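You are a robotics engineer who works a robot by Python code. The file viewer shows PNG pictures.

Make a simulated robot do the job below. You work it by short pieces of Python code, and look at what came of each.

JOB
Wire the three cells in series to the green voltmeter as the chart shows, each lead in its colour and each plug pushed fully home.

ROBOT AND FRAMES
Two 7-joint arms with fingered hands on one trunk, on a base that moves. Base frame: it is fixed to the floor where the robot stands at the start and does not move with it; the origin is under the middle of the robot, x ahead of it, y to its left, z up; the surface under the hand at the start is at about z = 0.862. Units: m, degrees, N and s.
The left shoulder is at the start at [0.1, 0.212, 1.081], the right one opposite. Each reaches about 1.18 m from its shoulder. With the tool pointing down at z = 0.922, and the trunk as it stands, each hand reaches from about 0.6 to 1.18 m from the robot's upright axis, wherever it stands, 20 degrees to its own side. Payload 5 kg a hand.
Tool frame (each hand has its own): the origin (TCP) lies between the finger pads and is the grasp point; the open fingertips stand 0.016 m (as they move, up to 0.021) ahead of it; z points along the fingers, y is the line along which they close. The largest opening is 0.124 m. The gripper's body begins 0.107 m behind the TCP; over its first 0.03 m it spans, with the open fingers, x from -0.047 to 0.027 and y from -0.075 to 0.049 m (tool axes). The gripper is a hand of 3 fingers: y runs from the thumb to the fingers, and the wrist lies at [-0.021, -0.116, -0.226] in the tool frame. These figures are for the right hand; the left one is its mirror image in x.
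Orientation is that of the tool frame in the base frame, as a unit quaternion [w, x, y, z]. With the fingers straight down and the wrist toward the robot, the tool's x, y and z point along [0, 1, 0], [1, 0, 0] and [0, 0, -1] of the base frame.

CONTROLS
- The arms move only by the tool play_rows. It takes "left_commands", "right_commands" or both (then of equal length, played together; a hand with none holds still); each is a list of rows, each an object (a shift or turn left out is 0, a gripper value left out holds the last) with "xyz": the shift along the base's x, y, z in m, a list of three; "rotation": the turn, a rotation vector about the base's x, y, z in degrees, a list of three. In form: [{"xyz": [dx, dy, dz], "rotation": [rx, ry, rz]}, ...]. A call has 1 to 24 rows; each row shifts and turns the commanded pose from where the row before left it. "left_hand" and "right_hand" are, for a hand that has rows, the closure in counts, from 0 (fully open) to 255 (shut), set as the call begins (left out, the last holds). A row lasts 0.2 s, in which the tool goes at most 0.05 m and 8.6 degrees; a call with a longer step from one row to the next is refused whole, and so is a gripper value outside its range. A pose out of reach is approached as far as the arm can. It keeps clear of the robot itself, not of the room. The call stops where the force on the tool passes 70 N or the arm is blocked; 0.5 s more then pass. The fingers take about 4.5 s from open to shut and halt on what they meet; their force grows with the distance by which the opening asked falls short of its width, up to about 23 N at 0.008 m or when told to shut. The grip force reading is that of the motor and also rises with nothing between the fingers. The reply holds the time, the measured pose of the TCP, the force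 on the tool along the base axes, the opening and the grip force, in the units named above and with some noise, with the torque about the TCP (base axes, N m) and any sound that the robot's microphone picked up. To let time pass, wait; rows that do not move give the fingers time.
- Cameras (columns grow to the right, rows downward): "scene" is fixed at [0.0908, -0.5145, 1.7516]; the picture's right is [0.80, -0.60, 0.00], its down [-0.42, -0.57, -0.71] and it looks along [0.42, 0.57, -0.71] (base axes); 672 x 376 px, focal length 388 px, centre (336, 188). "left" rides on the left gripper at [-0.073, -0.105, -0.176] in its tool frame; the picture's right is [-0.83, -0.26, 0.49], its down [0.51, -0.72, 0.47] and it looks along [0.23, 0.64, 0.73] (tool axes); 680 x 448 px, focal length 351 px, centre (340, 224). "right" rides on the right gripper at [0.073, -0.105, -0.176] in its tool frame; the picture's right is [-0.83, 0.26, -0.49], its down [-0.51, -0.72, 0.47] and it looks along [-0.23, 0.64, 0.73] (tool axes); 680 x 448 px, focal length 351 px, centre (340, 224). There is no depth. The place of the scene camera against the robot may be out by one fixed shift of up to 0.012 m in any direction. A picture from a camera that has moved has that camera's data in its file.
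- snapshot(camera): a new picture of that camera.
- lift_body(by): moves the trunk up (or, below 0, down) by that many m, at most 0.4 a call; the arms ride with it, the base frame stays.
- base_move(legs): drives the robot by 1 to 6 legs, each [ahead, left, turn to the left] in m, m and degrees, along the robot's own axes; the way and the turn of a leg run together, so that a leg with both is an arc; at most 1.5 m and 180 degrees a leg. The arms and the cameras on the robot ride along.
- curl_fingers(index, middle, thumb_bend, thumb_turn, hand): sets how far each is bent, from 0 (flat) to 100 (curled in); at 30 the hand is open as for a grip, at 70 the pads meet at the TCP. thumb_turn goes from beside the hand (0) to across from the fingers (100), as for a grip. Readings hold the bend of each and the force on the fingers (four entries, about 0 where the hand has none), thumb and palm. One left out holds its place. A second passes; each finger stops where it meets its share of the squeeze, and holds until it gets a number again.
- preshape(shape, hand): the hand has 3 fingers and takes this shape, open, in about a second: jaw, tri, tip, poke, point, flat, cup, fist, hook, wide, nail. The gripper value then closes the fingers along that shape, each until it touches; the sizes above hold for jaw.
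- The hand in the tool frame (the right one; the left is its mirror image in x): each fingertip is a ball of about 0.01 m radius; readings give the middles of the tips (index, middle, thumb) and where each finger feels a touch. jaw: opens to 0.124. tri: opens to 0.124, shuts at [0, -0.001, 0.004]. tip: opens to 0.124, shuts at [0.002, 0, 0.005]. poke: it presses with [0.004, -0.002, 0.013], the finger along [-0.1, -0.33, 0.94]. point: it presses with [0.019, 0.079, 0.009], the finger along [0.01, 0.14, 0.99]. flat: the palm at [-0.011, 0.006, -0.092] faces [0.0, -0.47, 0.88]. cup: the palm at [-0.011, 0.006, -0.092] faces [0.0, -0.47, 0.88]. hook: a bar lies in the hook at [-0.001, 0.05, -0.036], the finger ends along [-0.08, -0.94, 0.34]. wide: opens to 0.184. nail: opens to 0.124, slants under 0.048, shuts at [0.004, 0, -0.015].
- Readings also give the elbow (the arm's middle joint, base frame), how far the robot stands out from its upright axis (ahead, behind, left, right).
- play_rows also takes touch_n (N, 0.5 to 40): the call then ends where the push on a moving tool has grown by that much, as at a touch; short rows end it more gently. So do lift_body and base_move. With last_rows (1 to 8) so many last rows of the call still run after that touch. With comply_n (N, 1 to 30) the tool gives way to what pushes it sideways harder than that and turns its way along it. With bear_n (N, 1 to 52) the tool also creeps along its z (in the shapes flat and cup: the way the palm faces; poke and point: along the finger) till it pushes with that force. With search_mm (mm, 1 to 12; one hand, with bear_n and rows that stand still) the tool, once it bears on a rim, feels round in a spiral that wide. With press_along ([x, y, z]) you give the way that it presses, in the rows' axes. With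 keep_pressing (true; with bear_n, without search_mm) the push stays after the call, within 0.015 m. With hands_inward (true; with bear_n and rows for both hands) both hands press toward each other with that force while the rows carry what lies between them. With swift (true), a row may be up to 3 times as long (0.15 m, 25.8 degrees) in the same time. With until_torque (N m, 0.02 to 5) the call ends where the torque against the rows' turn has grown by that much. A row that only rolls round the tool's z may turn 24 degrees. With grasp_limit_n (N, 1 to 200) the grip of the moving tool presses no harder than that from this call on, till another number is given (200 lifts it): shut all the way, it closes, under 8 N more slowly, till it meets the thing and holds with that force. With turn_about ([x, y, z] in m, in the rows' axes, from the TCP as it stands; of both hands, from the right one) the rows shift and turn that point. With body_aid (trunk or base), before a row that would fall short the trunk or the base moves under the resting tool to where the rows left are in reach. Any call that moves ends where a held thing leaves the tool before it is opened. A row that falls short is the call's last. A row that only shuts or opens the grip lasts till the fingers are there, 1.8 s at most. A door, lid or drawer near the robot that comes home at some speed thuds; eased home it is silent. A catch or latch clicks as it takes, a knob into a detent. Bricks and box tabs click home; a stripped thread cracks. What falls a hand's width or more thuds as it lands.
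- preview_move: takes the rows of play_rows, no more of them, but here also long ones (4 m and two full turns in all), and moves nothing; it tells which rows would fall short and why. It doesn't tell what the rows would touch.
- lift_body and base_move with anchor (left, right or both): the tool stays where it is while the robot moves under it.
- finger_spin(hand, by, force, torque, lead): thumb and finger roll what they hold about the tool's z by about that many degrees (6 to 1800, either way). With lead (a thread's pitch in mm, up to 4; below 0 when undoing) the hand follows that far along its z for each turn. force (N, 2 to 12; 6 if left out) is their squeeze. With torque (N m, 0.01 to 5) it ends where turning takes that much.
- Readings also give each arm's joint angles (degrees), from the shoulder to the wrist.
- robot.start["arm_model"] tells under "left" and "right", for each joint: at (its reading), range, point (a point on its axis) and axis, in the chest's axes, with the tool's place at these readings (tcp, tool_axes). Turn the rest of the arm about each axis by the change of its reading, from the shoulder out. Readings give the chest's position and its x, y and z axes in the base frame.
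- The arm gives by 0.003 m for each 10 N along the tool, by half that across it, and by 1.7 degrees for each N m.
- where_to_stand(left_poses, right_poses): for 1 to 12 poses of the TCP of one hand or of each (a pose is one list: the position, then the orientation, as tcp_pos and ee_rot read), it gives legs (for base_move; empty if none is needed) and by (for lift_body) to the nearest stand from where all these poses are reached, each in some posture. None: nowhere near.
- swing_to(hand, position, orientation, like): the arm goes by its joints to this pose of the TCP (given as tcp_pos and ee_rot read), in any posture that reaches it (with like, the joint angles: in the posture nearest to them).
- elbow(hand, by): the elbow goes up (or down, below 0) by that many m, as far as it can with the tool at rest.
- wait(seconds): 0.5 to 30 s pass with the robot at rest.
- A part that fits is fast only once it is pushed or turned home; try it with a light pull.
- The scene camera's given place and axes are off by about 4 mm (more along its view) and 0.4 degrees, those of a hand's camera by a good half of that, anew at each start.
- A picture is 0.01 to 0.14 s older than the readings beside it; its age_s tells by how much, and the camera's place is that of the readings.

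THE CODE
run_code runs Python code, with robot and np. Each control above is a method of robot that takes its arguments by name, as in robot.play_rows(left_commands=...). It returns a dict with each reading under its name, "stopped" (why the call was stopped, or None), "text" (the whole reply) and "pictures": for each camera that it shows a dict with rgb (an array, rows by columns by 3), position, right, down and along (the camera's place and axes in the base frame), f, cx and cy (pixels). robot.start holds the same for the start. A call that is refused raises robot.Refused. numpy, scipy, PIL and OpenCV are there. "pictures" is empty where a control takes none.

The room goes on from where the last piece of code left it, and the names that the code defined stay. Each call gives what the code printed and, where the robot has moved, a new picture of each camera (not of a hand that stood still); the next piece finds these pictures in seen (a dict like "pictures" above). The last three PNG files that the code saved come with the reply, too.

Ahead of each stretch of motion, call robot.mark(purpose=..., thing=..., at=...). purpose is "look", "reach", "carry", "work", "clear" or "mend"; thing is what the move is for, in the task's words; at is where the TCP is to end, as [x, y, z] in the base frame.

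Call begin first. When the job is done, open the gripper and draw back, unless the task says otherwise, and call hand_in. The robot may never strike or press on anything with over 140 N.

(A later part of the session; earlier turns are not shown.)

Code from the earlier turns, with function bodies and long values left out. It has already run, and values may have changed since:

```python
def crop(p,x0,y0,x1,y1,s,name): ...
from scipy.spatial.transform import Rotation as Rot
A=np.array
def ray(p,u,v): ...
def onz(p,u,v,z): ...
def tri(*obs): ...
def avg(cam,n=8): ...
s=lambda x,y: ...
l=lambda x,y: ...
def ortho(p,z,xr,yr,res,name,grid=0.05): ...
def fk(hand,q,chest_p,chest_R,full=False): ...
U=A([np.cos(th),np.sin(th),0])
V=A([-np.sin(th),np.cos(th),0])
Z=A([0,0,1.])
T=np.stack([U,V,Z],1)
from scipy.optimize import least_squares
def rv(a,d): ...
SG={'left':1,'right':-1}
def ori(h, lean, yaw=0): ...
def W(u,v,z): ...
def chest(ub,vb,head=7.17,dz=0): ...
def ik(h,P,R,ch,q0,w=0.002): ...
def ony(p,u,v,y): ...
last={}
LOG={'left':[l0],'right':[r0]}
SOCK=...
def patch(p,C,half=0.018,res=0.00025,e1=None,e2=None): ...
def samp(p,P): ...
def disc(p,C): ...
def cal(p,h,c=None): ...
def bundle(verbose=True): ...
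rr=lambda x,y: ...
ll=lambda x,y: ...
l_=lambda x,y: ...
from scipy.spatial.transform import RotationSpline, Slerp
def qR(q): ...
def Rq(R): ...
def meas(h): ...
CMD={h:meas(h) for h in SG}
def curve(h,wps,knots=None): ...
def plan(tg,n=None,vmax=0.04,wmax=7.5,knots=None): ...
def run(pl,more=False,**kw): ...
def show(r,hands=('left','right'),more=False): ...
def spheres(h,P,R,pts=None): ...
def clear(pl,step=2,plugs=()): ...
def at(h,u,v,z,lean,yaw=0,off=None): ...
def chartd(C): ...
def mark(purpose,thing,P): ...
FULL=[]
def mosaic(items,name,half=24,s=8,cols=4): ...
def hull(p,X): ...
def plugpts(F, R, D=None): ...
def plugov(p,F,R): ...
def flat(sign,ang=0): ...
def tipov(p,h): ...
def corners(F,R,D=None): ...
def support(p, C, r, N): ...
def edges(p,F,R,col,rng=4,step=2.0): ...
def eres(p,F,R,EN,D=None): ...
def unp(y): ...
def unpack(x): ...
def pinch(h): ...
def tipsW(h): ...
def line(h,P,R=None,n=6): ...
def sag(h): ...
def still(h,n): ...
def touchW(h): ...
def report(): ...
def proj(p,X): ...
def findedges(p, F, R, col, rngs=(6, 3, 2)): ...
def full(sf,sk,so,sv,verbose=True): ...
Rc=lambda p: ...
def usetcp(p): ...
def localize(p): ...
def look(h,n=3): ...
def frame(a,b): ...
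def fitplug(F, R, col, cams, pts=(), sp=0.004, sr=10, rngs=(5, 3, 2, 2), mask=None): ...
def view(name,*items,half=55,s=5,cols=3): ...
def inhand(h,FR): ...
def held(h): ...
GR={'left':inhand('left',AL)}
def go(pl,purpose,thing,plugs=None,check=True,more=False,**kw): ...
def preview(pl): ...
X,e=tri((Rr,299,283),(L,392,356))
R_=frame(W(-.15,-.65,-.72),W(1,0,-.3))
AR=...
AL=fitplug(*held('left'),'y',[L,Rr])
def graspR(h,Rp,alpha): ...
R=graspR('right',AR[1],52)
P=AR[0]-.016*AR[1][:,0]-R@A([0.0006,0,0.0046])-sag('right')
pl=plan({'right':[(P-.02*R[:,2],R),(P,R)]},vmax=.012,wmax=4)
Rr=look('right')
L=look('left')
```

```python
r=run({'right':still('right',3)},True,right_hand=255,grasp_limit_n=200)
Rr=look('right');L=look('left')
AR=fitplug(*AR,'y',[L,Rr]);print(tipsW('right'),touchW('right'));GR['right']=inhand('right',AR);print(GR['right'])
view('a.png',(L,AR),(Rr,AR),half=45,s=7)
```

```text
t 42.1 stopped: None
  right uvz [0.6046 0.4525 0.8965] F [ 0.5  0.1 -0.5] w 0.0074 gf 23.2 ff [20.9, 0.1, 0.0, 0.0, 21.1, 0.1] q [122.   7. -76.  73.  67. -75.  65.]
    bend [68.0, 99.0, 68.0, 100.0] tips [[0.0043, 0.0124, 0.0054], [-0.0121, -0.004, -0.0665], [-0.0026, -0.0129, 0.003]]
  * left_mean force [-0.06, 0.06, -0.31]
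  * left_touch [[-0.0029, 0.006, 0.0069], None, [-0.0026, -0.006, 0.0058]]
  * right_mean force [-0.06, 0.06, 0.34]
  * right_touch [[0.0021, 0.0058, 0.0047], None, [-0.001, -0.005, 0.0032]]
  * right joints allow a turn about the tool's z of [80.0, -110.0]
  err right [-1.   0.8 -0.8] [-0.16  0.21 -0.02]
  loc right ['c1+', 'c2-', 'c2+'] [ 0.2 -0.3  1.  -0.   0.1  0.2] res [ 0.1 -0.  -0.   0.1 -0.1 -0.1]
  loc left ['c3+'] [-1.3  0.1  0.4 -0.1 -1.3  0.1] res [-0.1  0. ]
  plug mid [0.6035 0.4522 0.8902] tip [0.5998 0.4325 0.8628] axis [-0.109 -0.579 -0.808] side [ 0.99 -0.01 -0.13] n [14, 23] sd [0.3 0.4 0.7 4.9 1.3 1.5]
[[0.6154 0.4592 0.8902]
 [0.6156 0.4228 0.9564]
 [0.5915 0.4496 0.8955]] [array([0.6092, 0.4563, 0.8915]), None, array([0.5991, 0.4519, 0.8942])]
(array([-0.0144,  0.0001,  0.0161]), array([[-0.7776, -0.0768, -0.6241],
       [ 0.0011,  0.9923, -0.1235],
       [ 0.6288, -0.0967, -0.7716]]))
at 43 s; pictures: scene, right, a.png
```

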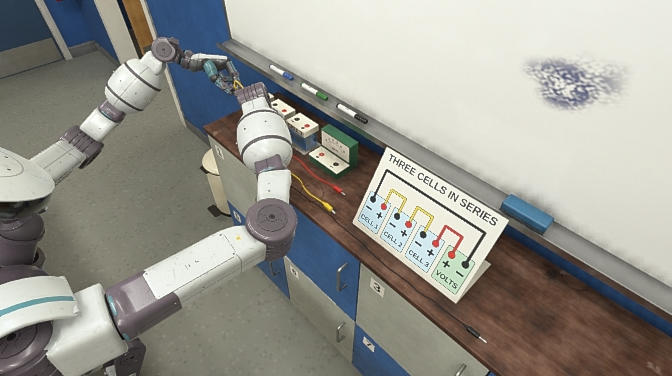

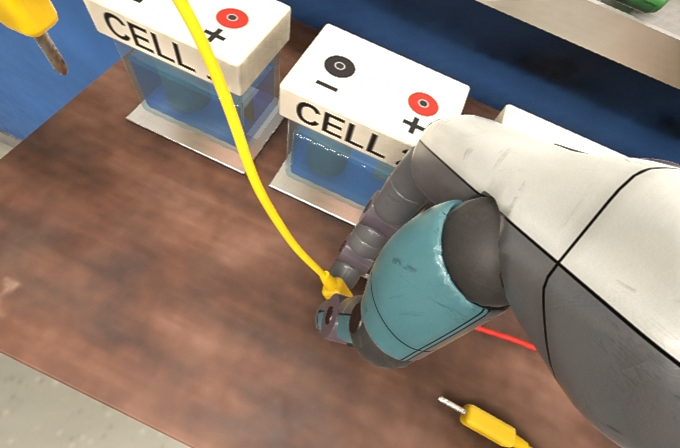

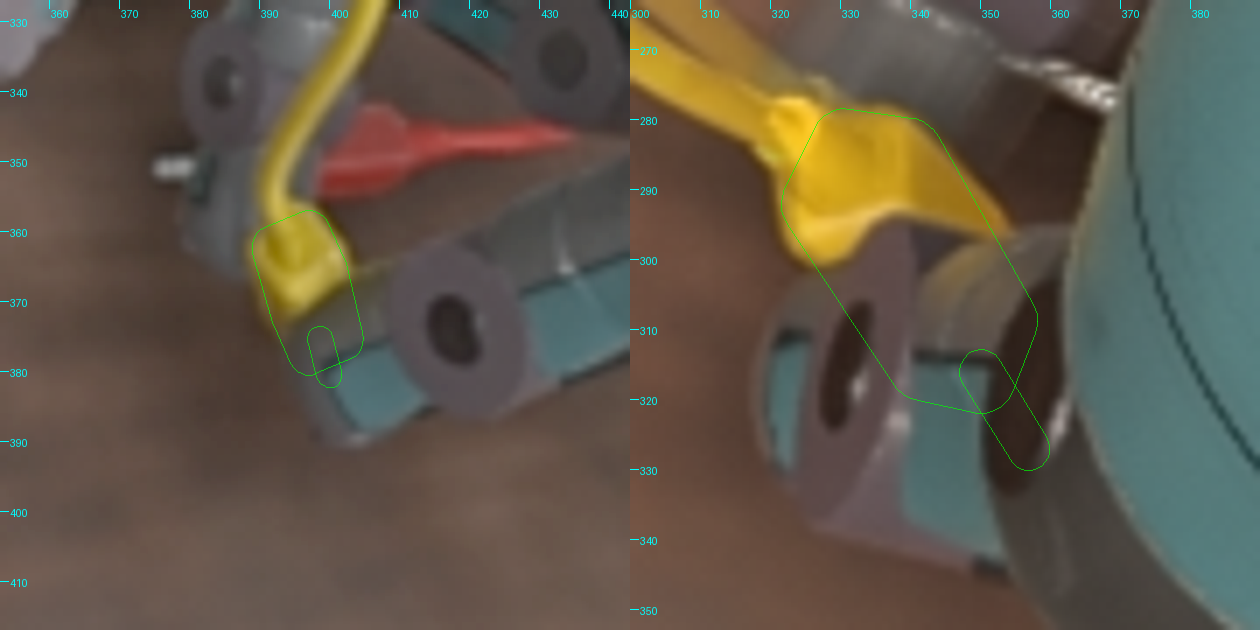

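```python
def align(a,b):
    c=np.cross(a,b);n=np.linalg.norm(c);return np.eye(3) if n<1e-9 else Rot.from_rotvec(c/n*np.arctan2(n,a@b)).as_matrix()
def over(h,tip,yaw):
    F,Rp=GR[h];a=Rp[:,0];al=np.degrees(np.arctan2(SG[h]*a[0],a[2]))
    R=ori(h,al,yaw);R=align(R@a,-Z)@R
    return tip-R@(F+.018*a),R
t=A(last['right_fingertips']);d=t[0]-t[2];d/=np.linalg.norm(d)
Rp=align(A([0,1.,0]),d)@frame(A([-.788,0,.616]),A([0,1.,0]));GR['right']=(pinch('right')+.018*Rp[:,0],Rp)
Pe,Re=over('right',SOCK['c2-']+.012*Z,28)
mid=lambda Ra,Rb,t:Slerp([0,1],Rot.from_matrix([Ra,Rb]))(t).as_matrix()
pl=plan({'left':[over('left',SOCK['c1+']+W(-.085,0,.04),8),over('left',SOCK['c1+']+W(-.02,0,.03),24),over('left',SOCK['c1+']+.012*Z,30)],
         'right':[(W(.615,.475,.985),mid(CMD['right'][1],Re,.55)),(Pe+W(-.02,-.005,.016),mid(CMD['right'][1],Re,.92)),(Pe,Re)]},vmax=.02,wmax=6,knots={'left':[.5,.82,1],'right':[.5,.82,1]})
r=go(pl,'carry','yellow lead',more=True);L=look('left');Rr=look('right')
view('a.png',(L,held('right')),(Rr,held('right')),(Rr,held('left')),(L,held('left')),cols=2)
```

```text
clr ('right', 'table') 0.017 idx 0
  clr ('right', 'cells') 0.01 mid 0
  clr hh 0.038 th th 24
  clr ('left', 'cells') 0.033 idx 24
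  q {'left': [93.0, 55.0, -35.0, 89.0, 66.0, -51.0, 73.0], 'right': [117.0, 2.0, -65.0, 71.0, 38.0, -67.0, 113.0]}
24 rows; ['every row is in reach']
t 48.1 stopped: None
  left uvz [0.7064 0.5944 1.0022] F [ 0.6 -0.5 -0.1] w 0.0041 gf 6.1 ff [0.1, 0.1, 0.1, 0.0, 0.1, 0.0] q [ 87.  50. -24.  88.  62. -57.  69.]
    bend [71.0, 100.0, 69.0, 100.0] tips [[-0.003, 0.0061, 0.0033], [0.0134, -0.0024, -0.0708], [-0.0004, -0.0074, 0.0013]]
  right uvz [0.7103 0.5073 1.0054] F [ 0.1  0.2 -0.8] w 0.0086 gf 23.5 ff [21.6, 0.1, 0.0, 0.0, 21.5, 0.0] q [120.   3. -70.  71.  41. -65. 116.]
    bend [68.0, 100.0, 68.0, 100.0] tips [[0.0044, 0.0128, 0.0051], [-0.0124, -0.0031, -0.0717], [0.0012, -0.0132, 0.0035]]
  * right_touch [[0.0033, 0.0062, 0.0041], None, [0.0018, -0.0051, 0.0031]]
  * left joints allow a turn about the tool's z of [140.0, -140.0]
  * right joints allow a turn about the tool's z of [80.0, -140.0]
  err left [ 1.5  0.3 -1.4] [ 0.14 -0.1  -0.56]
  err right [ 0.7 -1.8 -0.2] [ 0.03  0.29 -0.21]
at 48 s; pictures: scene, right, left, a.png
```

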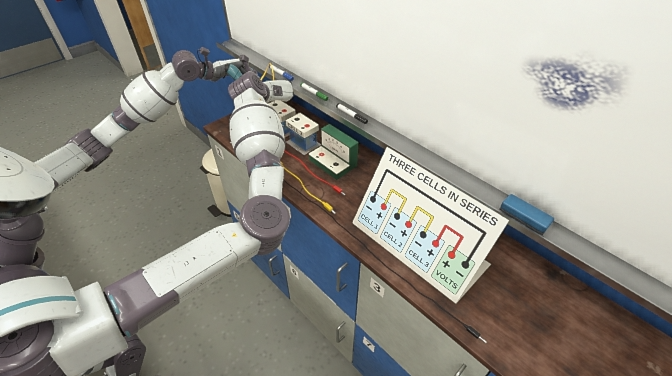

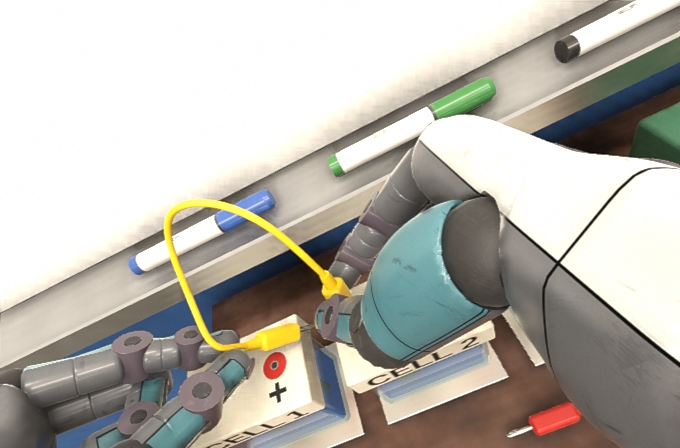

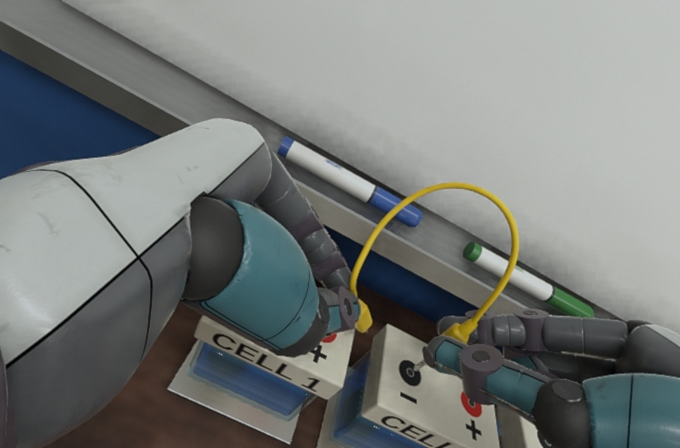

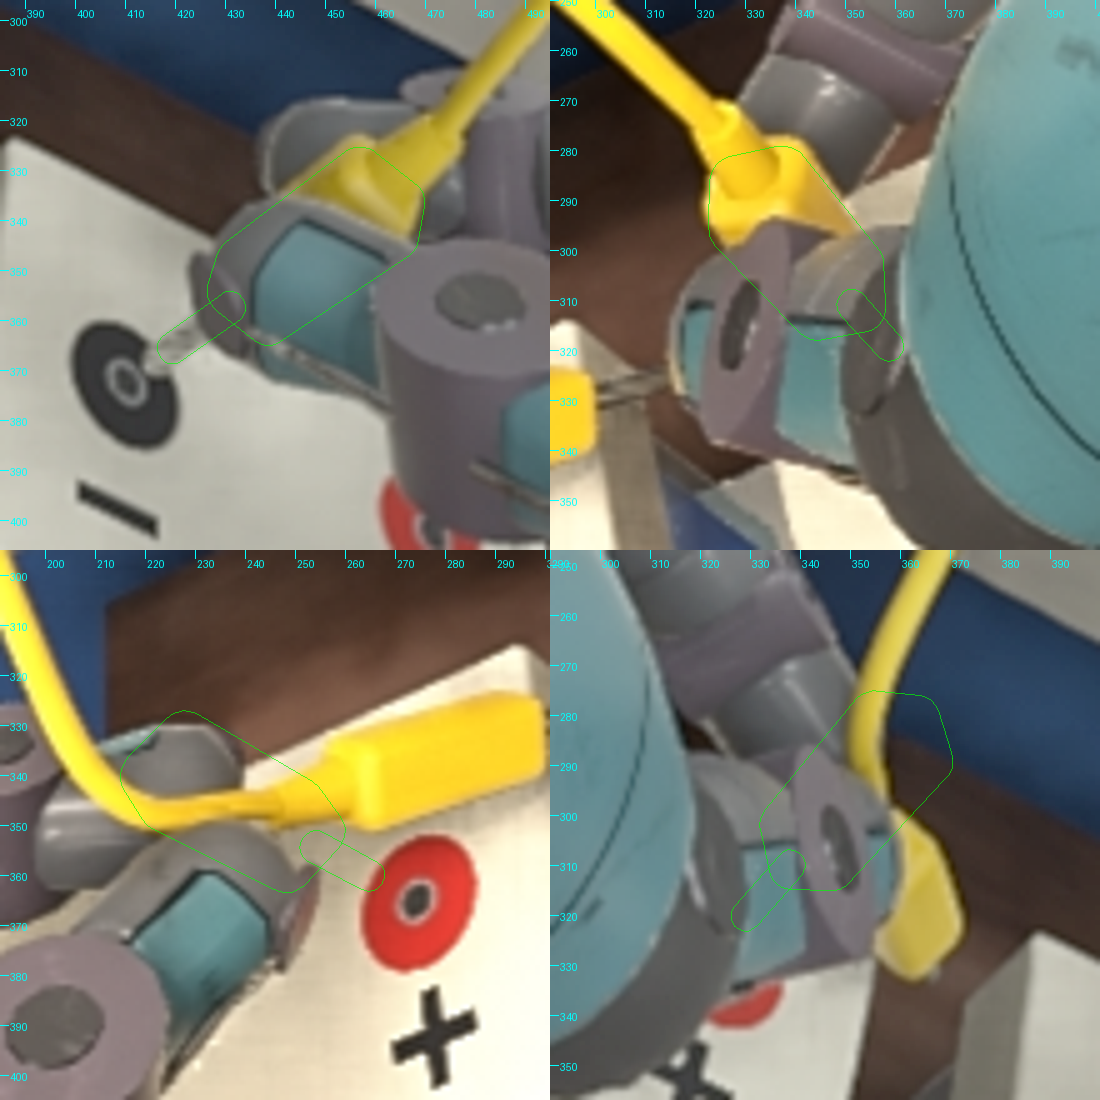

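```python
def disc2(p,C,red):
    uv=proj(p,C)
    if (C-A(p['position']))@A(p['along'])<0.03 or not(6<uv[0]<2*p['cx']-6 and 6<uv[1]<2*p['cy']-6): return None
    c=C.copy();an=np.linspace(0,2*np.pi,72,endpoint=False);D=np.cos(an)[:,None]*U+np.sin(an)[:,None]*V
    for rg in (.005,.0025):
        rr=np.arange(.0094-rg-.002,.0094+rg+.002,.0002);I=samp(p,c+D[:,None,:]*rr[None,:,None]);g=I[...,1];E=[];AN=[]
        for i in range(72):
            d=g[i,8:]-g[i,:-8];j=d[5:-5].argmax()+9;a,b=I[i,j-9],I[i,j+9]
            white=b[1]>125 and b[2]>.72*b[0] and b[0]>.9*b[1]
            ins=(a[0]>1.7*a[1]) if red else (a[1]<.45*b[1] and a[1]<105 and abs(a[0]-a[2])<22)
            if white and ins:
                seg=np.clip((b[1]-g[i,j-9:j+10])/(b[1]-a[1]),0,1);E.append(rr[j-9]+.0002*(seg.sum()-.5));AN.append(an[i])
        if len(E)<30: return None
        E=A(E);AN=A(AN);M=np.c_[np.ones(len(E)),np.cos(AN),np.sin(AN)]
        s_=least_squares(lambda x:np.r_[M@x-E*1e3,(x[0]-9.35)*1.],[9.35,0,0],loss='soft_l1',f_scale=0.3)
        s_=least_squares(lambda x:np.r_[M@x-E*1e3,(x[0]-9.35)*1.],s_.x,loss='cauchy',f_scale=0.2);x=s_.x*1e-3;c=c+x[1]*U+x[2]*V
    n=int((abs(s_.fun)<.45).sum())
    return (proj(p,c),x[0],n) if n>=32 and abs(x[0]-.0093)<.0006 else None
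def detect(p):
    p['obs']={};q=localize(p)
    for nme,C in SOCK.items():
        d=C-q['position']
        if -d[2]/np.linalg.norm(d)<0.3: continue
        d=disc2(q,C,nme[-1]=='+')
        if d is not None: p['obs'][nme]=d[0]
    return localize(p)
def look(h,n=3):
    p=avg(h,n);p['tcp']={k:meas(k) for k in SG};p['tips']={k:A(last[k+'_fingertips']) for k in SG};p['hand']=h
    LOG[h].append(p);return detect(p)
r=robot.wait(seconds=.5);show(r,more=True)
L=look('left');Rr=look('right')
AR=fitplug(*held('right'),'y',[L,Rr],[(L,.018,(413,369.5)),(L,-.043,(473.5,322)),(Rr,-.043,(323,274.5))])
X,e=tri((Rr,281,337),(L,364,317));print(X@T,e)
R_=frame(W(.5,-.5,-.6),U)
AL=fitplug(X+.016*R_[:,0],R_,'y',[L,Rr],[(Rr,-.043,(246,346.5)),(Rr,.012,(311,326.5)),(Rr,-.016,(281,337)),(L,-.016,(362,316)),(L,.018,(366,333))],sr=25)
print(tipsW('left'),tipsW('right'),SOCK['c2-']@T)
view('a.png',(L,AR),(Rr,AR),(Rr,AL),(L,AL),cols=2)
```

```text
t 48.6 stopped: None
  left uvz [0.7065 0.5942 1.0021] F [0.4 0.  1.1] w 0.0041 gf 6.2 ff [0.0, 0.0, 0.0, 0.1, 0.1, 0.0] q [ 87.  50. -24.  88.  62. -57.  69.]
    bend [71.0, 100.0, 69.0, 100.0] tips [[-0.003, 0.0061, 0.0033], [0.0134, -0.0024, -0.0708], [-0.0004, -0.0074, 0.0013]]
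  right uvz [0.71   0.5094 1.0046] F [-0.5  0.2 -0.7] w 0.0086 gf 23.2 ff [21.5, 0.0, 0.1, 0.0, 21.4, 0.0] q [120.   3. -70.  71.  41. -65. 116.]
    bend [68.0, 100.0, 68.0, 100.0] tips [[0.0044, 0.0128, 0.0051], [-0.0124, -0.0031, -0.0717], [0.0012, -0.0132, 0.0035]]
  * left_mean force [-0.03, 0.13, -0.28]
  * right_mean force [0.35, 0.39, 0.03]
  * right_touch [[0.0028, 0.0076, 0.0041], None, [0.0022, -0.0052, 0.0032]]
  loc left ['c2-', 'c2+'] [-2.1  0.5  0.8  0.1 -1.2  0.3] res [ 0.1  0.1 -0.1 -0.1]
  loc right ['c1+'] [ 0.4  0.8 -0.2 -0.4  0.2 -0.2] res [0. 0.]
  plug mid [0.7136 0.5127 0.9975] tip [0.71   0.514  0.9637] axis [-0.106  0.038 -0.994] side [ 0.91 -0.41 -0.11] n [17, 21] sd [0.2 0.1 0.3 3.7 0.4 0.5]
[0.7179 0.5656 0.9781] [array([-0.9, -1.2]), array([-0.3,  1.5])]
  plug mid [0.7201 0.5673 0.9753] tip [0.7311 0.5495 0.9485] axis [ 0.323 -0.523 -0.789] side [ 0.91 -0.06  0.41] n [23, 55] sd [0.2 0.2 0.3 1.9 0.6 0.4]
[[0.714  0.5933 1.0027]
 [0.6722 0.6515 1.0292]
 [0.7007 0.5894 1.0019]] [[0.7244 0.5093 1.0028]
 [0.6823 0.4523 1.0403]
 [0.7    0.5187 1.0054]] [0.7116 0.5123 0.9556]
at 49 s; pictures: scene, a.png
```

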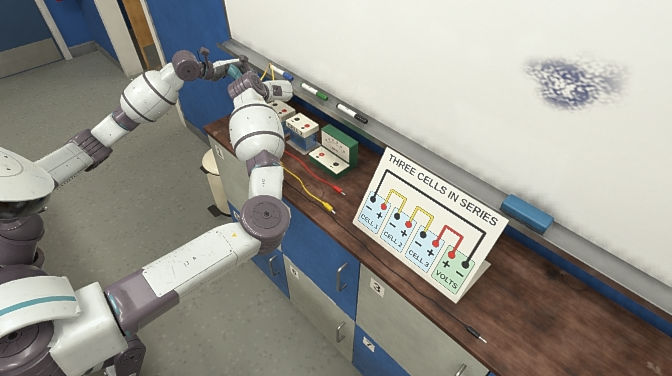

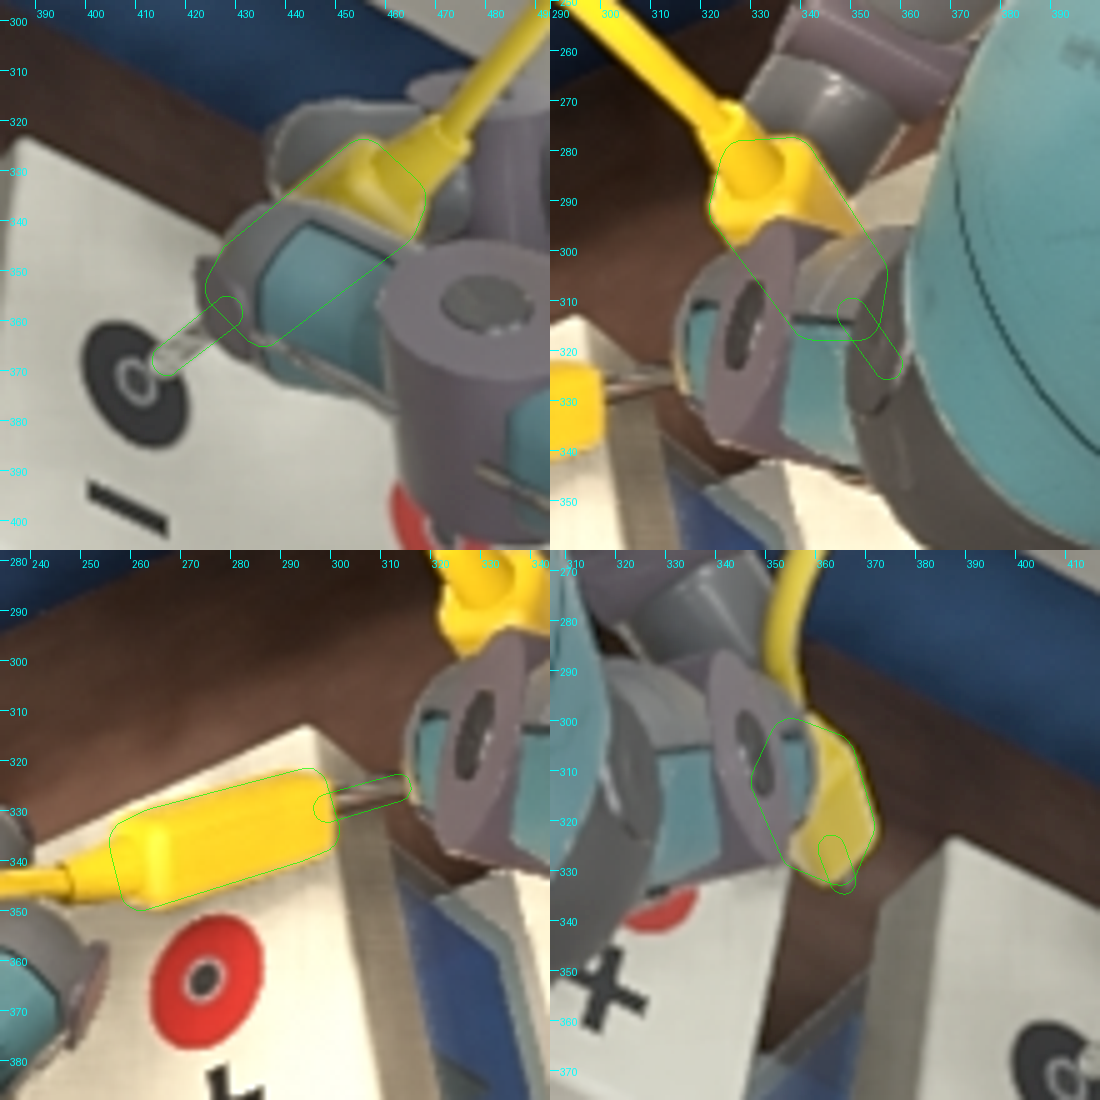

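```python
GR['right']=inhand('right',AR)
def settle(pl,n=2):
    for d in pl.values():
        d['P']=np.r_[d['P'],[d['P'][-1]]*n];d['R']=np.r_[d['R'],[d['R'][-1]]*n];d['rows']=d['rows']+[{'xyz':[0,0,0]}]*n
    return pl
def tocmd(h,PR):
    Pm,Rm=meas(h);return CMD[h][0]+PR[0]-Pm,PR[1]@Rm.T@CMD[h][1]
pl=settle(plan({'right':[tocmd('right',over('right',SOCK['c2-']+.003*Z,28))]},n=4))
r=go(pl,'carry','yellow lead',check=False)
L=look('left');Rr=look('right')
def axisov(p,C): return [proj(p,A([C,C+.02*Z]))]
mosaic([(L,proj(L,SOCK['c2-']+.006*Z),[]),(L,proj(L,SOCK['c2-']+.006*Z),plugov(L,*held('right'))+axisov(L,SOCK['c2-']))],'a.png',25,12)
print((held('right')[0]+.018*held('right')[1][:,0]-SOCK['c2-'])@T)
```

```text
t 49.9 stopped: None
  right uvz [0.7078 0.5104 0.9999] F [-0.4  0.1  0.2] w 0.0086 gf 23.0 ff [21.5, 0.0, 0.1, 0.0, 21.5, 0.0] q [119.   4. -72.  74.  34. -64. 118.]
  * left_mean force [-0.11, 0.1, 0.3]
  * right_mean force [0.51, 0.19, -0.15]
  * right_touch [[0.0028, 0.0066, 0.0039], None, [0.0018, -0.0053, 0.0031]]
  * right joints allow a turn about the tool's z of [90.0, -150.0]
  err right [ 0.9  1.4 -0.5] [ 0.4   0.61 -0.09]
  loc left ['c2-'] [-2.2  0.2  0.2 -0.1 -0.9  0.4] res [-0.1  0. ]
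  loc right ['c1+'] [ 0.8  0.8 -0.2 -0.4  0.3 -0.2] res [0. 0.]
[0.0003 0.0014 0.0035]
at 50 s; pictures: scene, right, a.png
```

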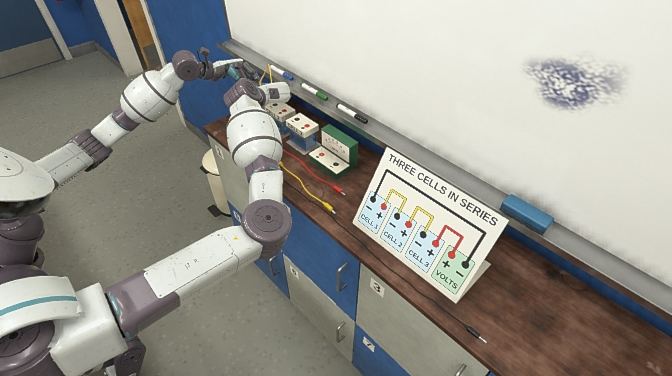

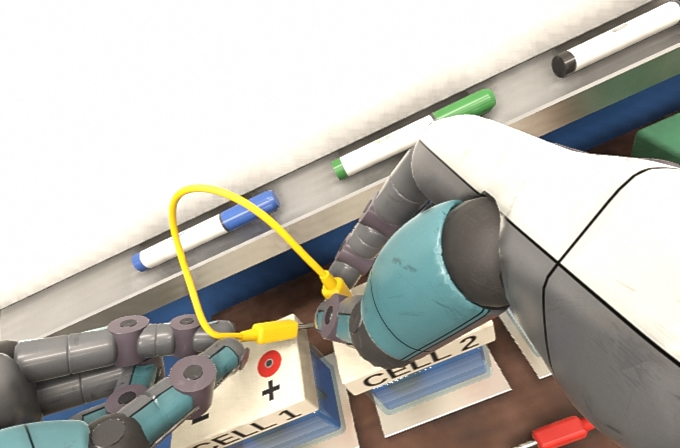

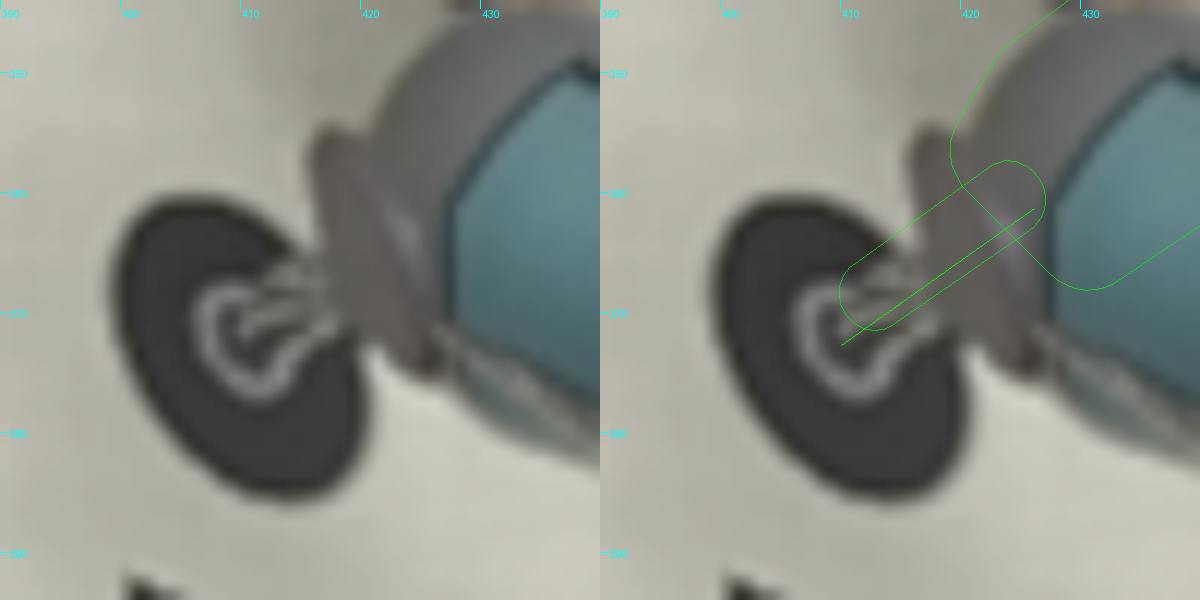

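```python
def rel(h,steps):
    P0,R=CMD[h];P=P0+np.r_[[np.zeros(3)],np.cumsum([W(*s_) for s_ in steps],0)]
    return dict(P=P,R=A([R]*len(P)),rows=[{'xyz':W(*s_).tolist()} for s_ in steps])
def tipoff(h,s): F,R=held(h);return ((F+.018*R[:,0]-SOCK[s])@T*1e3).round(1)
pl={'right':rel('right',[(-.0003,-.0006,-.001)]+[(0,0,-.001)]*3+[(0,0,-.0015)]*13)}
r=go(pl,'work','yellow lead',check=False,more=True,touch_n=5)
print(tipoff('right','c2-'))
L=look('left');Rr=look('right')
view('a.png',(L,held('right')),(Rr,held('right')),half=45,s=7)
```

```text
t 52.8 stopped: stopped in row 12 (right hand): the force on the tool changed by as much as was asked; the commanded pose now lies on the row's line, as far along as the tool got
  right uvz [0.7071 0.5079 0.9869] F [ 0.9 -0.8 -1.6] w 0.0087 gf 22.9 ff [21.9, 0.0, 0.0, 0.0, 20.8, 0.1] q [118.   4. -73.  74.  33. -63. 119.]
    bend [68.0, 100.0, 68.0, 100.0] tips [[0.0044, 0.0128, 0.0051], [-0.0124, -0.0031, -0.0717], [0.0003, -0.0119, 0.0029]]
  * right_touch [[0.0025, 0.0071, 0.0038], None, [0.0025, -0.0056, 0.0027]]
  * right joints allow a turn about the tool's z of [90.0, -150.0]
  * stopped in row 12 (right hand) the force on the tool changed by as much as was asked; the commanded pose now lies on the row's line, as far along as the tool got
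  err right [ 0.5 -0.5 10. ] [-0.06  0.14 -0.18]
[-0.1 -1.4 -9.5]
  loc left ['c2-'] [-2.2  0.2  0.2 -0.1 -0.9  0.4] res [-0.1  0. ]
  loc right ['c1+'] [-0.3  0.4 -0.2 -0.2 -0.2  0. ] res [-0.  0.]
at 53 s; pictures: scene, right, a.png
```

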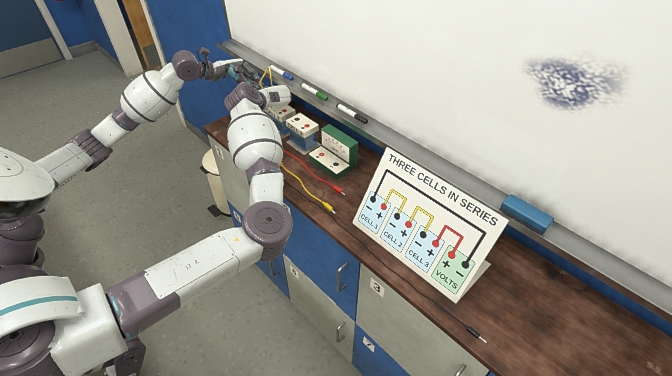

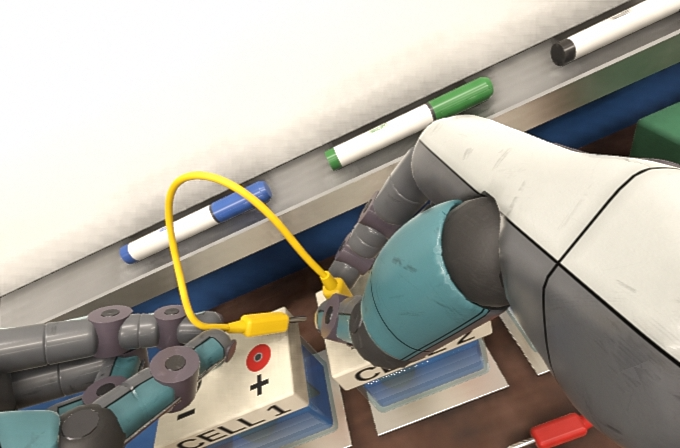

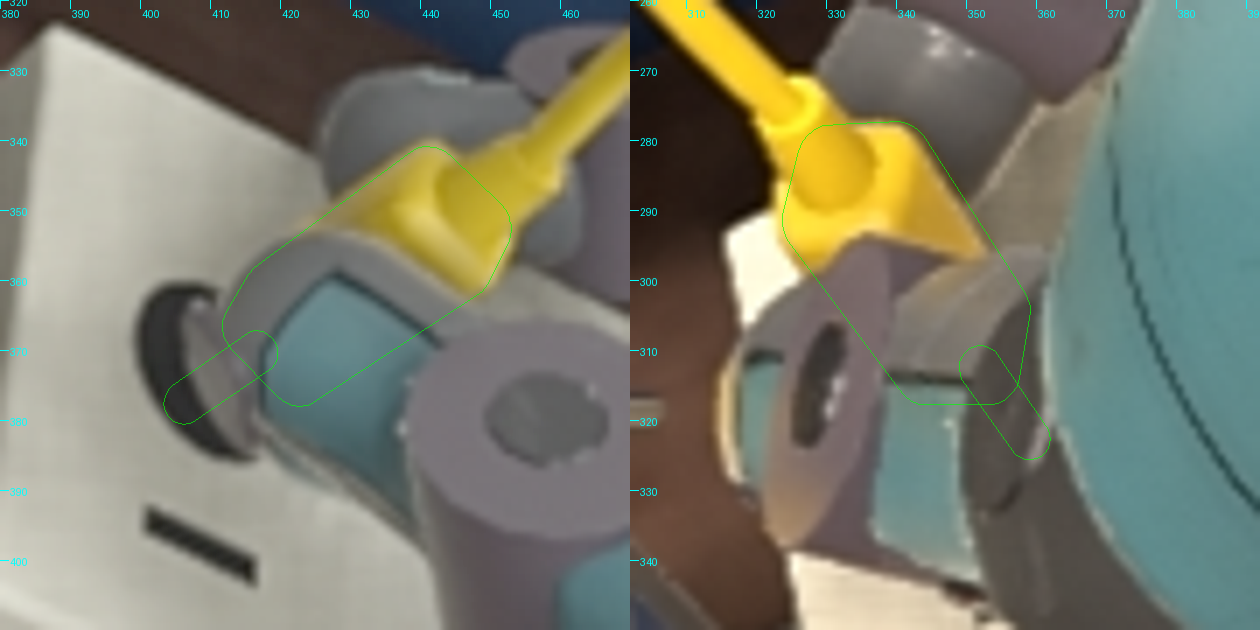

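```python
r=run(settle({'right':rel('right',[(0,0.0001,-.0015)]*8)},3),True,touch_n=20)
print(tipoff('right','c2-'),tipsW('right'),touchW('right'))
L=look('left');Rr=look('right')
AR=fitplug(*held('right'),'y',[L,Rr])
view('a.png',(L,AR),(Rr,AR),half=45,s=7)
```

```text
t 55.3 stopped: None
  right uvz [0.7074 0.5089 0.981 ] F [ 5.2 -1.1  9. ] w 0.0086 gf 23.4 ff [25.1, 0.0, 0.0, 0.0, 20.7, 0.0] q [117.   4. -73.  74.  32. -62. 119.]
    bend [67.0, 100.0, 68.0, 100.0] tips [[0.0032, 0.0129, 0.0052], [-0.0124, -0.0031, -0.0717], [0.0022, -0.0131, 0.003]]
  * left_mean force [0.02, 0.12, -0.32]
  * right_mean force [4.71, 0.17, 9.04]
  * right_touch [[0.003, 0.0069, 0.005], None, [0.0016, -0.0048, 0.0031]]
  * right joints allow a turn about the tool's z of [90.0, -150.0]
  err right [0.3 0.2 6.1] [ 0.31 -0.59  0.02]
[  0.6  -0.2 -15.3] [[0.7217 0.5082 0.9799]
 [0.6756 0.453  1.0151]
 [0.6976 0.5183 0.9814]] [array([0.7162, 0.5108, 0.9801]), None, array([0.7048, 0.5142, 0.9805])]
  loc right ['c1+'] [ 0.3  0.5 -0.1 -0.2  0.1 -0.1] res [0. 0.]
  plug mid [0.7098 0.5114 0.9783] tip [0.7114 0.5118 0.9444] axis [ 0.047  0.012 -0.999] side [ 0.91 -0.41  0.04] n [14, 24] sd [1.9 1.7 0.9 6.6 7.5 8.8]
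at 55 s; pictures: scene, right, a.png
```

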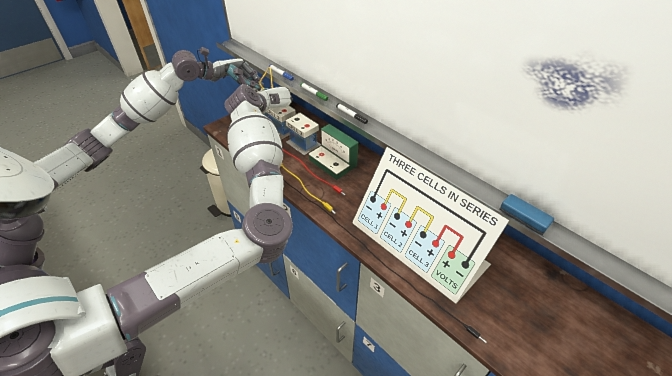

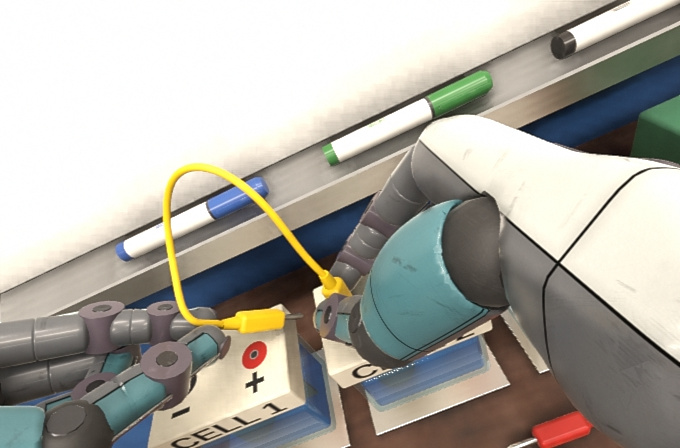

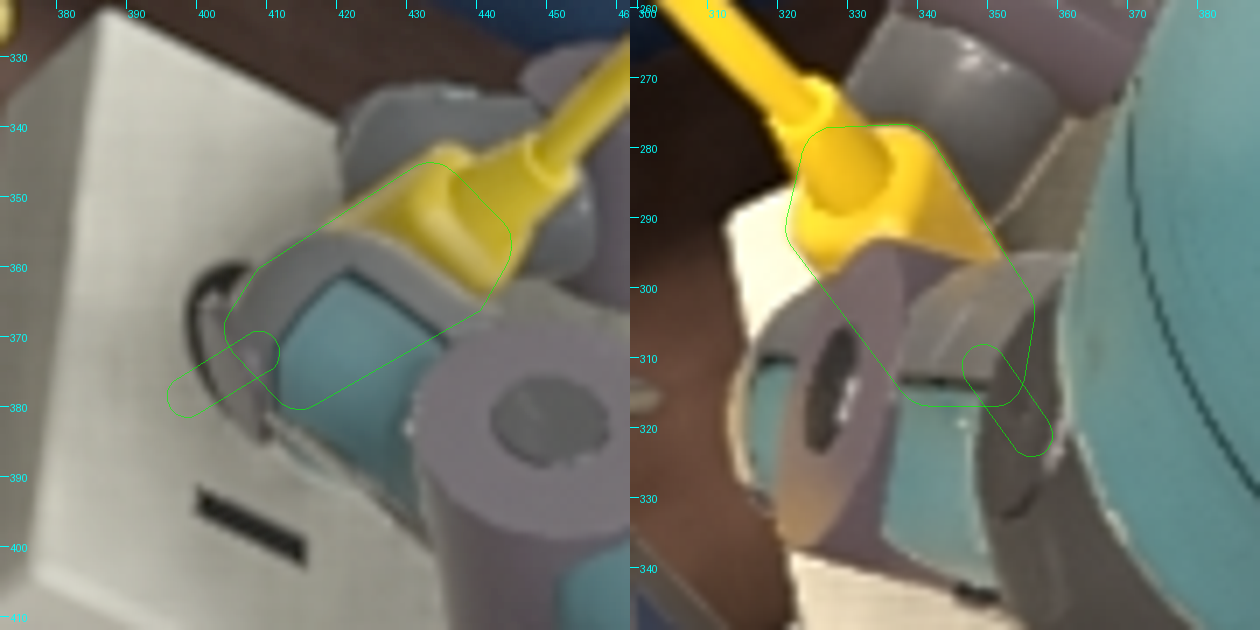

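```python
r=run(settle({'right':rel('right',[(.0005,0,-.0015)]*6)},3),True,touch_n=15)
print([x for x in r['text'].split('\n') if 'sound' in x or 'click' in x])
print(tipoff('right','c2-'),tipsW('right'),touchW('right'))
def same(p,ref):
    q=dict(p)
    for k in('position','right','down','along'): q[k]=ref[k]
    return q
Lref=localize([p for p in LOG['left'] if 'c2-' in p['obs'] and 'c2+' in p['obs']][-1])
L=same(look('left'),Lref);Rr=look('right')
home=(SOCK['c2-'],frame(-Z,held('right')[1][:,1]))
AR=fitplug(*home,'y',[L,Rr],sp=.002,sr=3)
view('a.png',(L,home),(Rr,home),half=45,s=7)
```

```text
t 57.3 stopped: None
  right uvz [0.7081 0.5093 0.9774] F [ 1.1  0.5 12.8] w 0.0081 gf 23.0 ff [23.1, 0.0, 0.0, 0.0, 22.2, 0.1] q [117.   4. -73.  74.  32. -62. 119.]
    bend [68.0, 100.0, 69.0, 100.0] tips [[0.0032, 0.0129, 0.0052], [-0.0124, -0.0031, -0.0717], [0.0022, -0.0131, 0.003]]
  * left_mean force [0.02, -0.13, 0.14]
  * right_mean force [1.07, 0.44, 13.46]
  * right_touch [[0.0038, 0.0072, 0.0052], None, [0.0032, -0.0044, 0.0042]]
  * right joints allow a turn about the tool's z of [90.0, -150.0]
  * heard snap
  err right [-2.   0.6 11.5] [ 0.35 -0.45  0.09]
[]
[  1.2   0.2 -18.9] [[0.7223 0.5086 0.9763]
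 [0.6764 0.4533 1.0115]
 [0.6983 0.5187 0.9778]] [array([0.7175, 0.5116, 0.977 ]), None, array([0.7067, 0.516 , 0.9775])]
  loc left ['c2-', 'c2+'] [-2.1  0.5  0.8  0.1 -1.2  0.3] res [ 0.1  0.1 -0.1 -0.1]
  loc right ['c1+'] [ 0.9  1.  -0.1 -0.5  0.4 -0.3] res [0. 0.]
  plug mid [0.7136 0.5124 0.9697] tip [0.7139 0.5124 0.9357] axis [ 0.007  0.    -1.   ] side [ 0.91 -0.41  0.01] n [18, 26] sd [0.3 0.5 0.3 2.4 2.6 1.3]
at 57 s; pictures: scene, right, a.png
```

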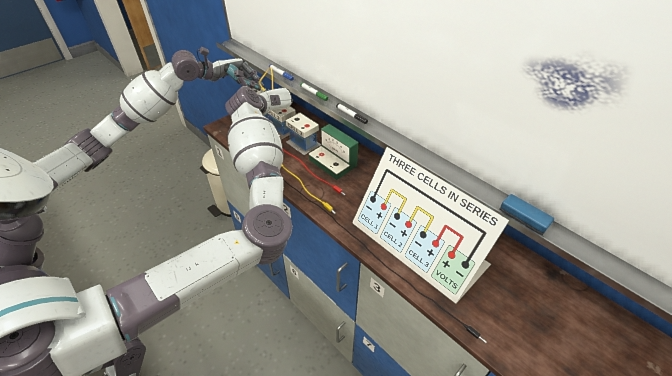

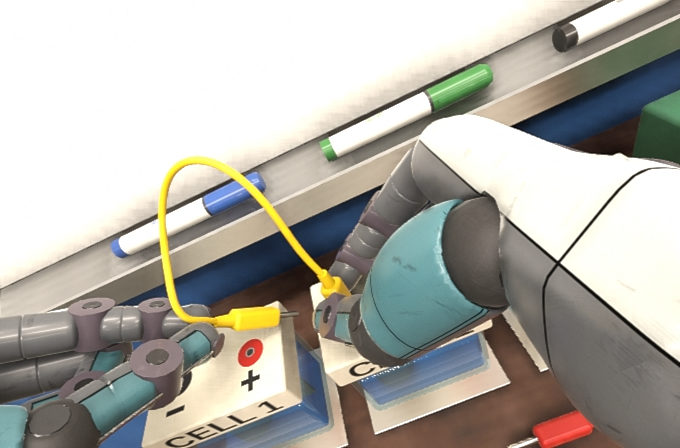

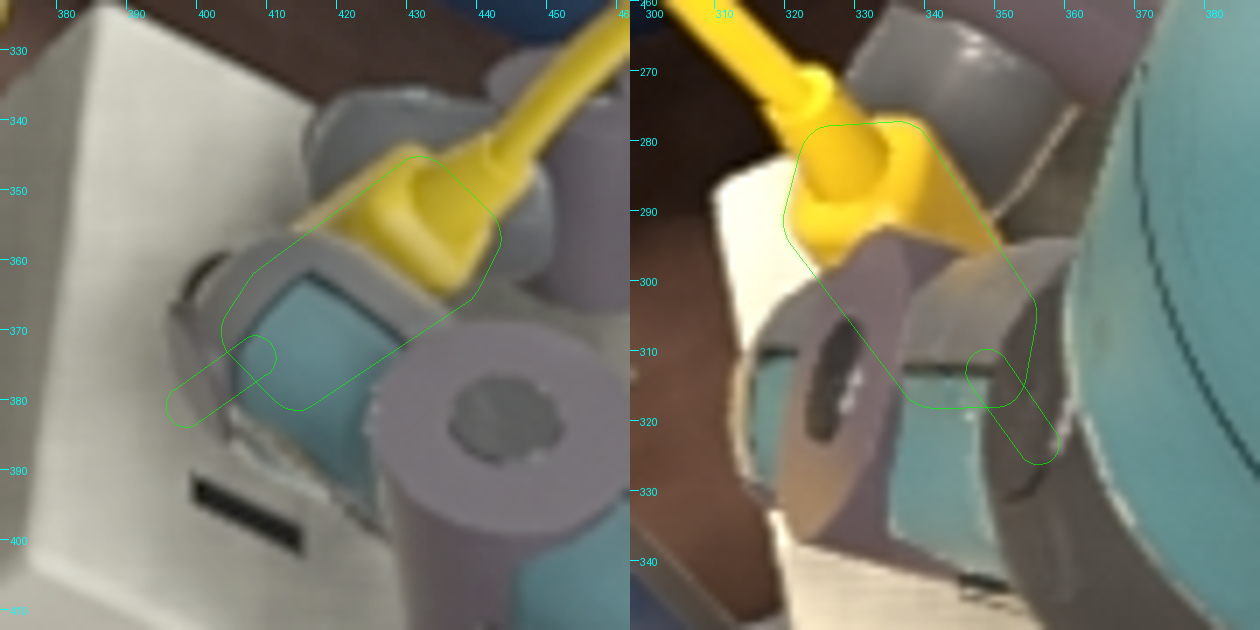

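```python
def pull(h,thing,up=.003):
    P,R=meas(h);mark('work',thing,P)
    r=run(settle({h:line(h,P+up*Z+SAG0[h]*-1,None,5)},3));print('rise mm',((meas(h)[0]-P)@T*1e3).round(1));return r
SAG0={'right':W(.0005,0,0),'left':np.zeros(3)}
r=pull('right','yellow lead');FULL.append('c2-')
```

```text
t 59.0 stopped: None
  right uvz [0.7072 0.5106 0.98  ] F [ 0.9 -0.6 -6.5] w 0.0073 gf 22.9 ff [20.9, 0.1, 0.1, 0.0, 19.3, 0.0] q [117.   4. -72.  74.  32. -63. 118.]
  * left_mean force [0.5, -0.06, -0.1]
  * right_mean force [1.33, -0.19, -5.31]
  * right_touch [[0.0023, 0.007, 0.0051], None, [-0.0001, -0.0048, 0.0026]]
  * right joints allow a turn about the tool's z of [90.0, -150.0]
  err right [-0.4  1.3 -0.4] [ 0.02  0.07 -0.14]
rise mm [-0.9  1.3  2.6]
at 59 s; pictures: scene
```

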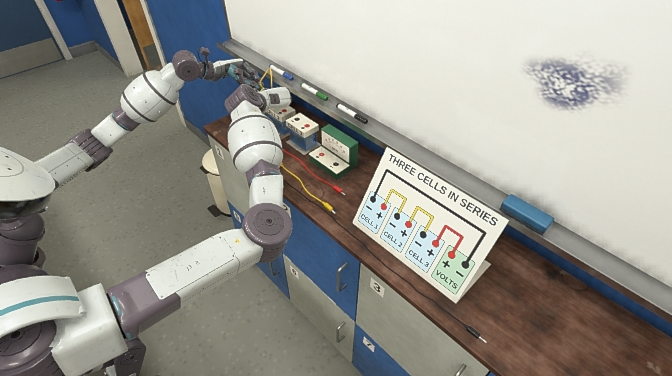

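```python
def release(h,thing,c=203):
    mark('clear',thing,meas(h)[0]);return run({h:still(h,2)},**{h+'_hand':c})
def back(h,d): P,R=CMD[h];return (P-d*R[:,2],R)
r=release('right','yellow lead')
pl=settle(plan({'right':[back('right',.03),at('right',.675,.44,1.01,52,15)],'left':[at('left',.708,.590,1.022,50,30),at('left',.708,.587,1.04,25,30)]},vmax=.015,wmax=6))
r=go(pl,'mend','yellow lead',plugs=[]);L=look('left');Rr=look('right')
```

```text
t 61.0 stopped: None
  right uvz [0.7072 0.5093 0.9825] F [-0.6 -0.2 -0.2] w 0.027 gf 0.1 ff [0.0, 0.1, 0.0, 0.0, 0.0, 0.0] q [117.   4. -72.  74.  32. -63. 118.]
  * left_mean force [-0.01, 0.01, -0.01]
  * right_mean force [0.49, 0.02, -1.28]
  * right joints allow a turn about the tool's z of [90.0, -150.0]
  err right [-0.4  0.   2.1] [ 0.04  0.02 -0.09]
  clr ('left', 'cells') 0.033 idx 0
  clr ('right', 'cells') 0.009 idx 0
  clr hh 0.042 th th 0
  q {'right': [110.0, 13.0, -59.0, 85.0, 40.0, -61.0, 97.0], 'left': [120.0, 51.0, -60.0, 82.0, 61.0, -76.0, 66.0]}
10 rows; ['every row is in reach']
t 63.2 stopped: stopped in row 10 (left hand): the held thing left the tool; the commanded pose is now the measured one
  right uvz [0.6742 0.4375 1.0143] F [ 0.1 -0.1  0.8] w 0.027 gf 0.1 ff [0.0, 0.0, 0.0, 0.0, 0.0, 0.0] q [117.  16. -69.  85.  45. -56. 103.]
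  left uvz [0.7093 0.588  1.0428] F [-0.6  0.8 -0.4] w 0.0011 gf 6.0 ff [0.0, 0.0, 0.0, 0.0, 0.1, 0.0] q [109.  45. -39.  82.  51. -84.  60.]
  * left_mean force [0.07, 0.1, -0.08]
  * right_mean force [-0.08, -0.18, -0.14]
  * left joints allow a turn about the tool's z of [120.0, -100.0]
  * right joints allow a turn about the tool's z of [120.0, -150.0]
  * stopped in row 10 (left hand) the held thing left the tool; the commanded pose is now the measured one
  err right [0.2 1.3 1.2] [0.24 0.43 0.21]
  err left [ 2.4 -0.9 -1.7] [-0.14  0.17 -0.51]
  loc left ['c1+', 'c2-', 'c2+', 'c3-'] [-1.2  0.8  0.9 -0.2 -0.6  0.6] res [ 0.1 -0.1 -0.1  0.2 -0.1 -0.   0.   0. ]
  loc right ['c1-', 'c1+', 'c2+'] [ 0.8  0.8 -0.1 -0.7  0.3 -0.9] res [-0.   0.1  0.1  0.  -0.  -0.1]
at 64 s; pictures: scene, right, left
```

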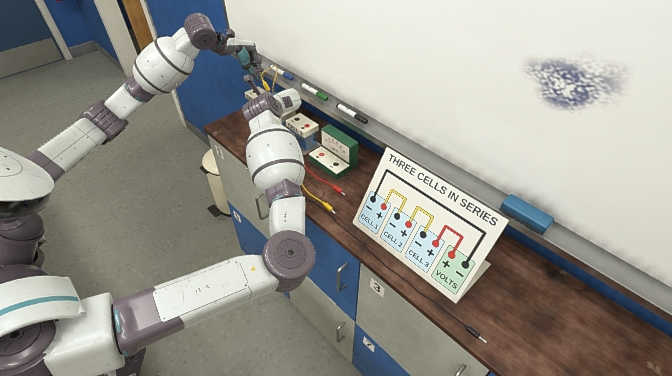

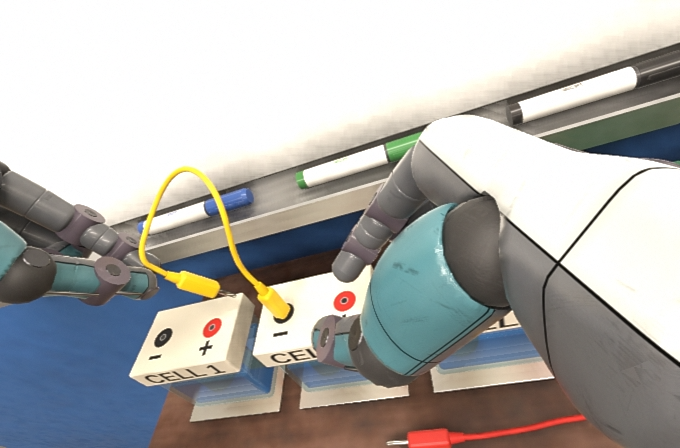

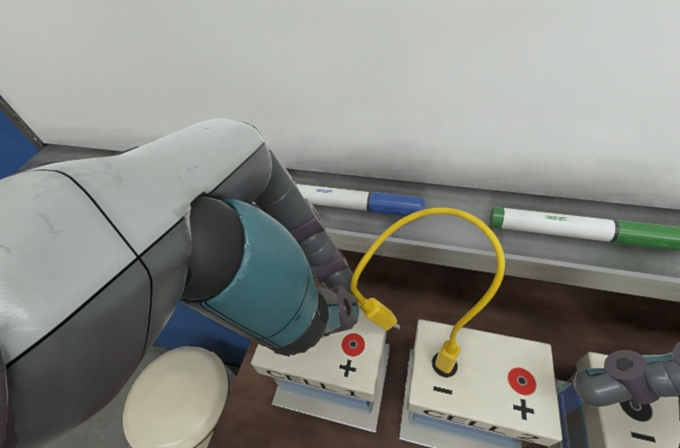

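```python
X,e=tri((Rr,198,285),(L,379,314));print(X@T,e)
X2,e=tri((Rr,234,295),(L,400,329));print(X2@T,e)
R_=frame(X2-X,U)
AL=fitplug(X+.016*R_[:,0],R_,'y',[L,Rr],[(Rr,-.016,(198,285)),(L,-.016,(379,314))],sr=25)
print(tipsW('left'))
H2=fitplug(*home,'y',[L,Rr],sp=.002,sr=5)
view('a.png',(Rr,AL),(L,AL),(Rr,H2),(L,H2),cols=2,half=75,s=4)
mosaic([(Rr,(180,280),[]),(L,(365,305),[])],'b.png',60,6)
```

```text
[0.7178 0.5636 1.0062] [array([ 0.1, -0.3]), array([-0.2,  0.3])]
[0.7219 0.5485 0.9798] [array([-0.1,  0.2]), array([ 0.1, -0.2])]
  plug mid [0.7181 0.5639 1.0061] tip [0.7227 0.5471 0.9768] axis [ 0.134 -0.492 -0.86 ] side [0.99 0.06 0.12] n [52, 51] sd [0.3 0.3 0.4 3.7 1.5 1. ]
[[0.7165 0.5865 1.0399]
 [0.6867 0.6235 1.1013]
 [0.7033 0.5835 1.0418]]
  plug mid [0.7113 0.5124 0.972 ] tip [0.7113 0.5124 0.938 ] axis [-0.  0. -1.] side [ 0.92 -0.4  -0.  ] n [42, 42] sd [0.2 0.1 0.3 2.2 0.6 0.6]
at 64 s; pictures: a.png, b.png
```

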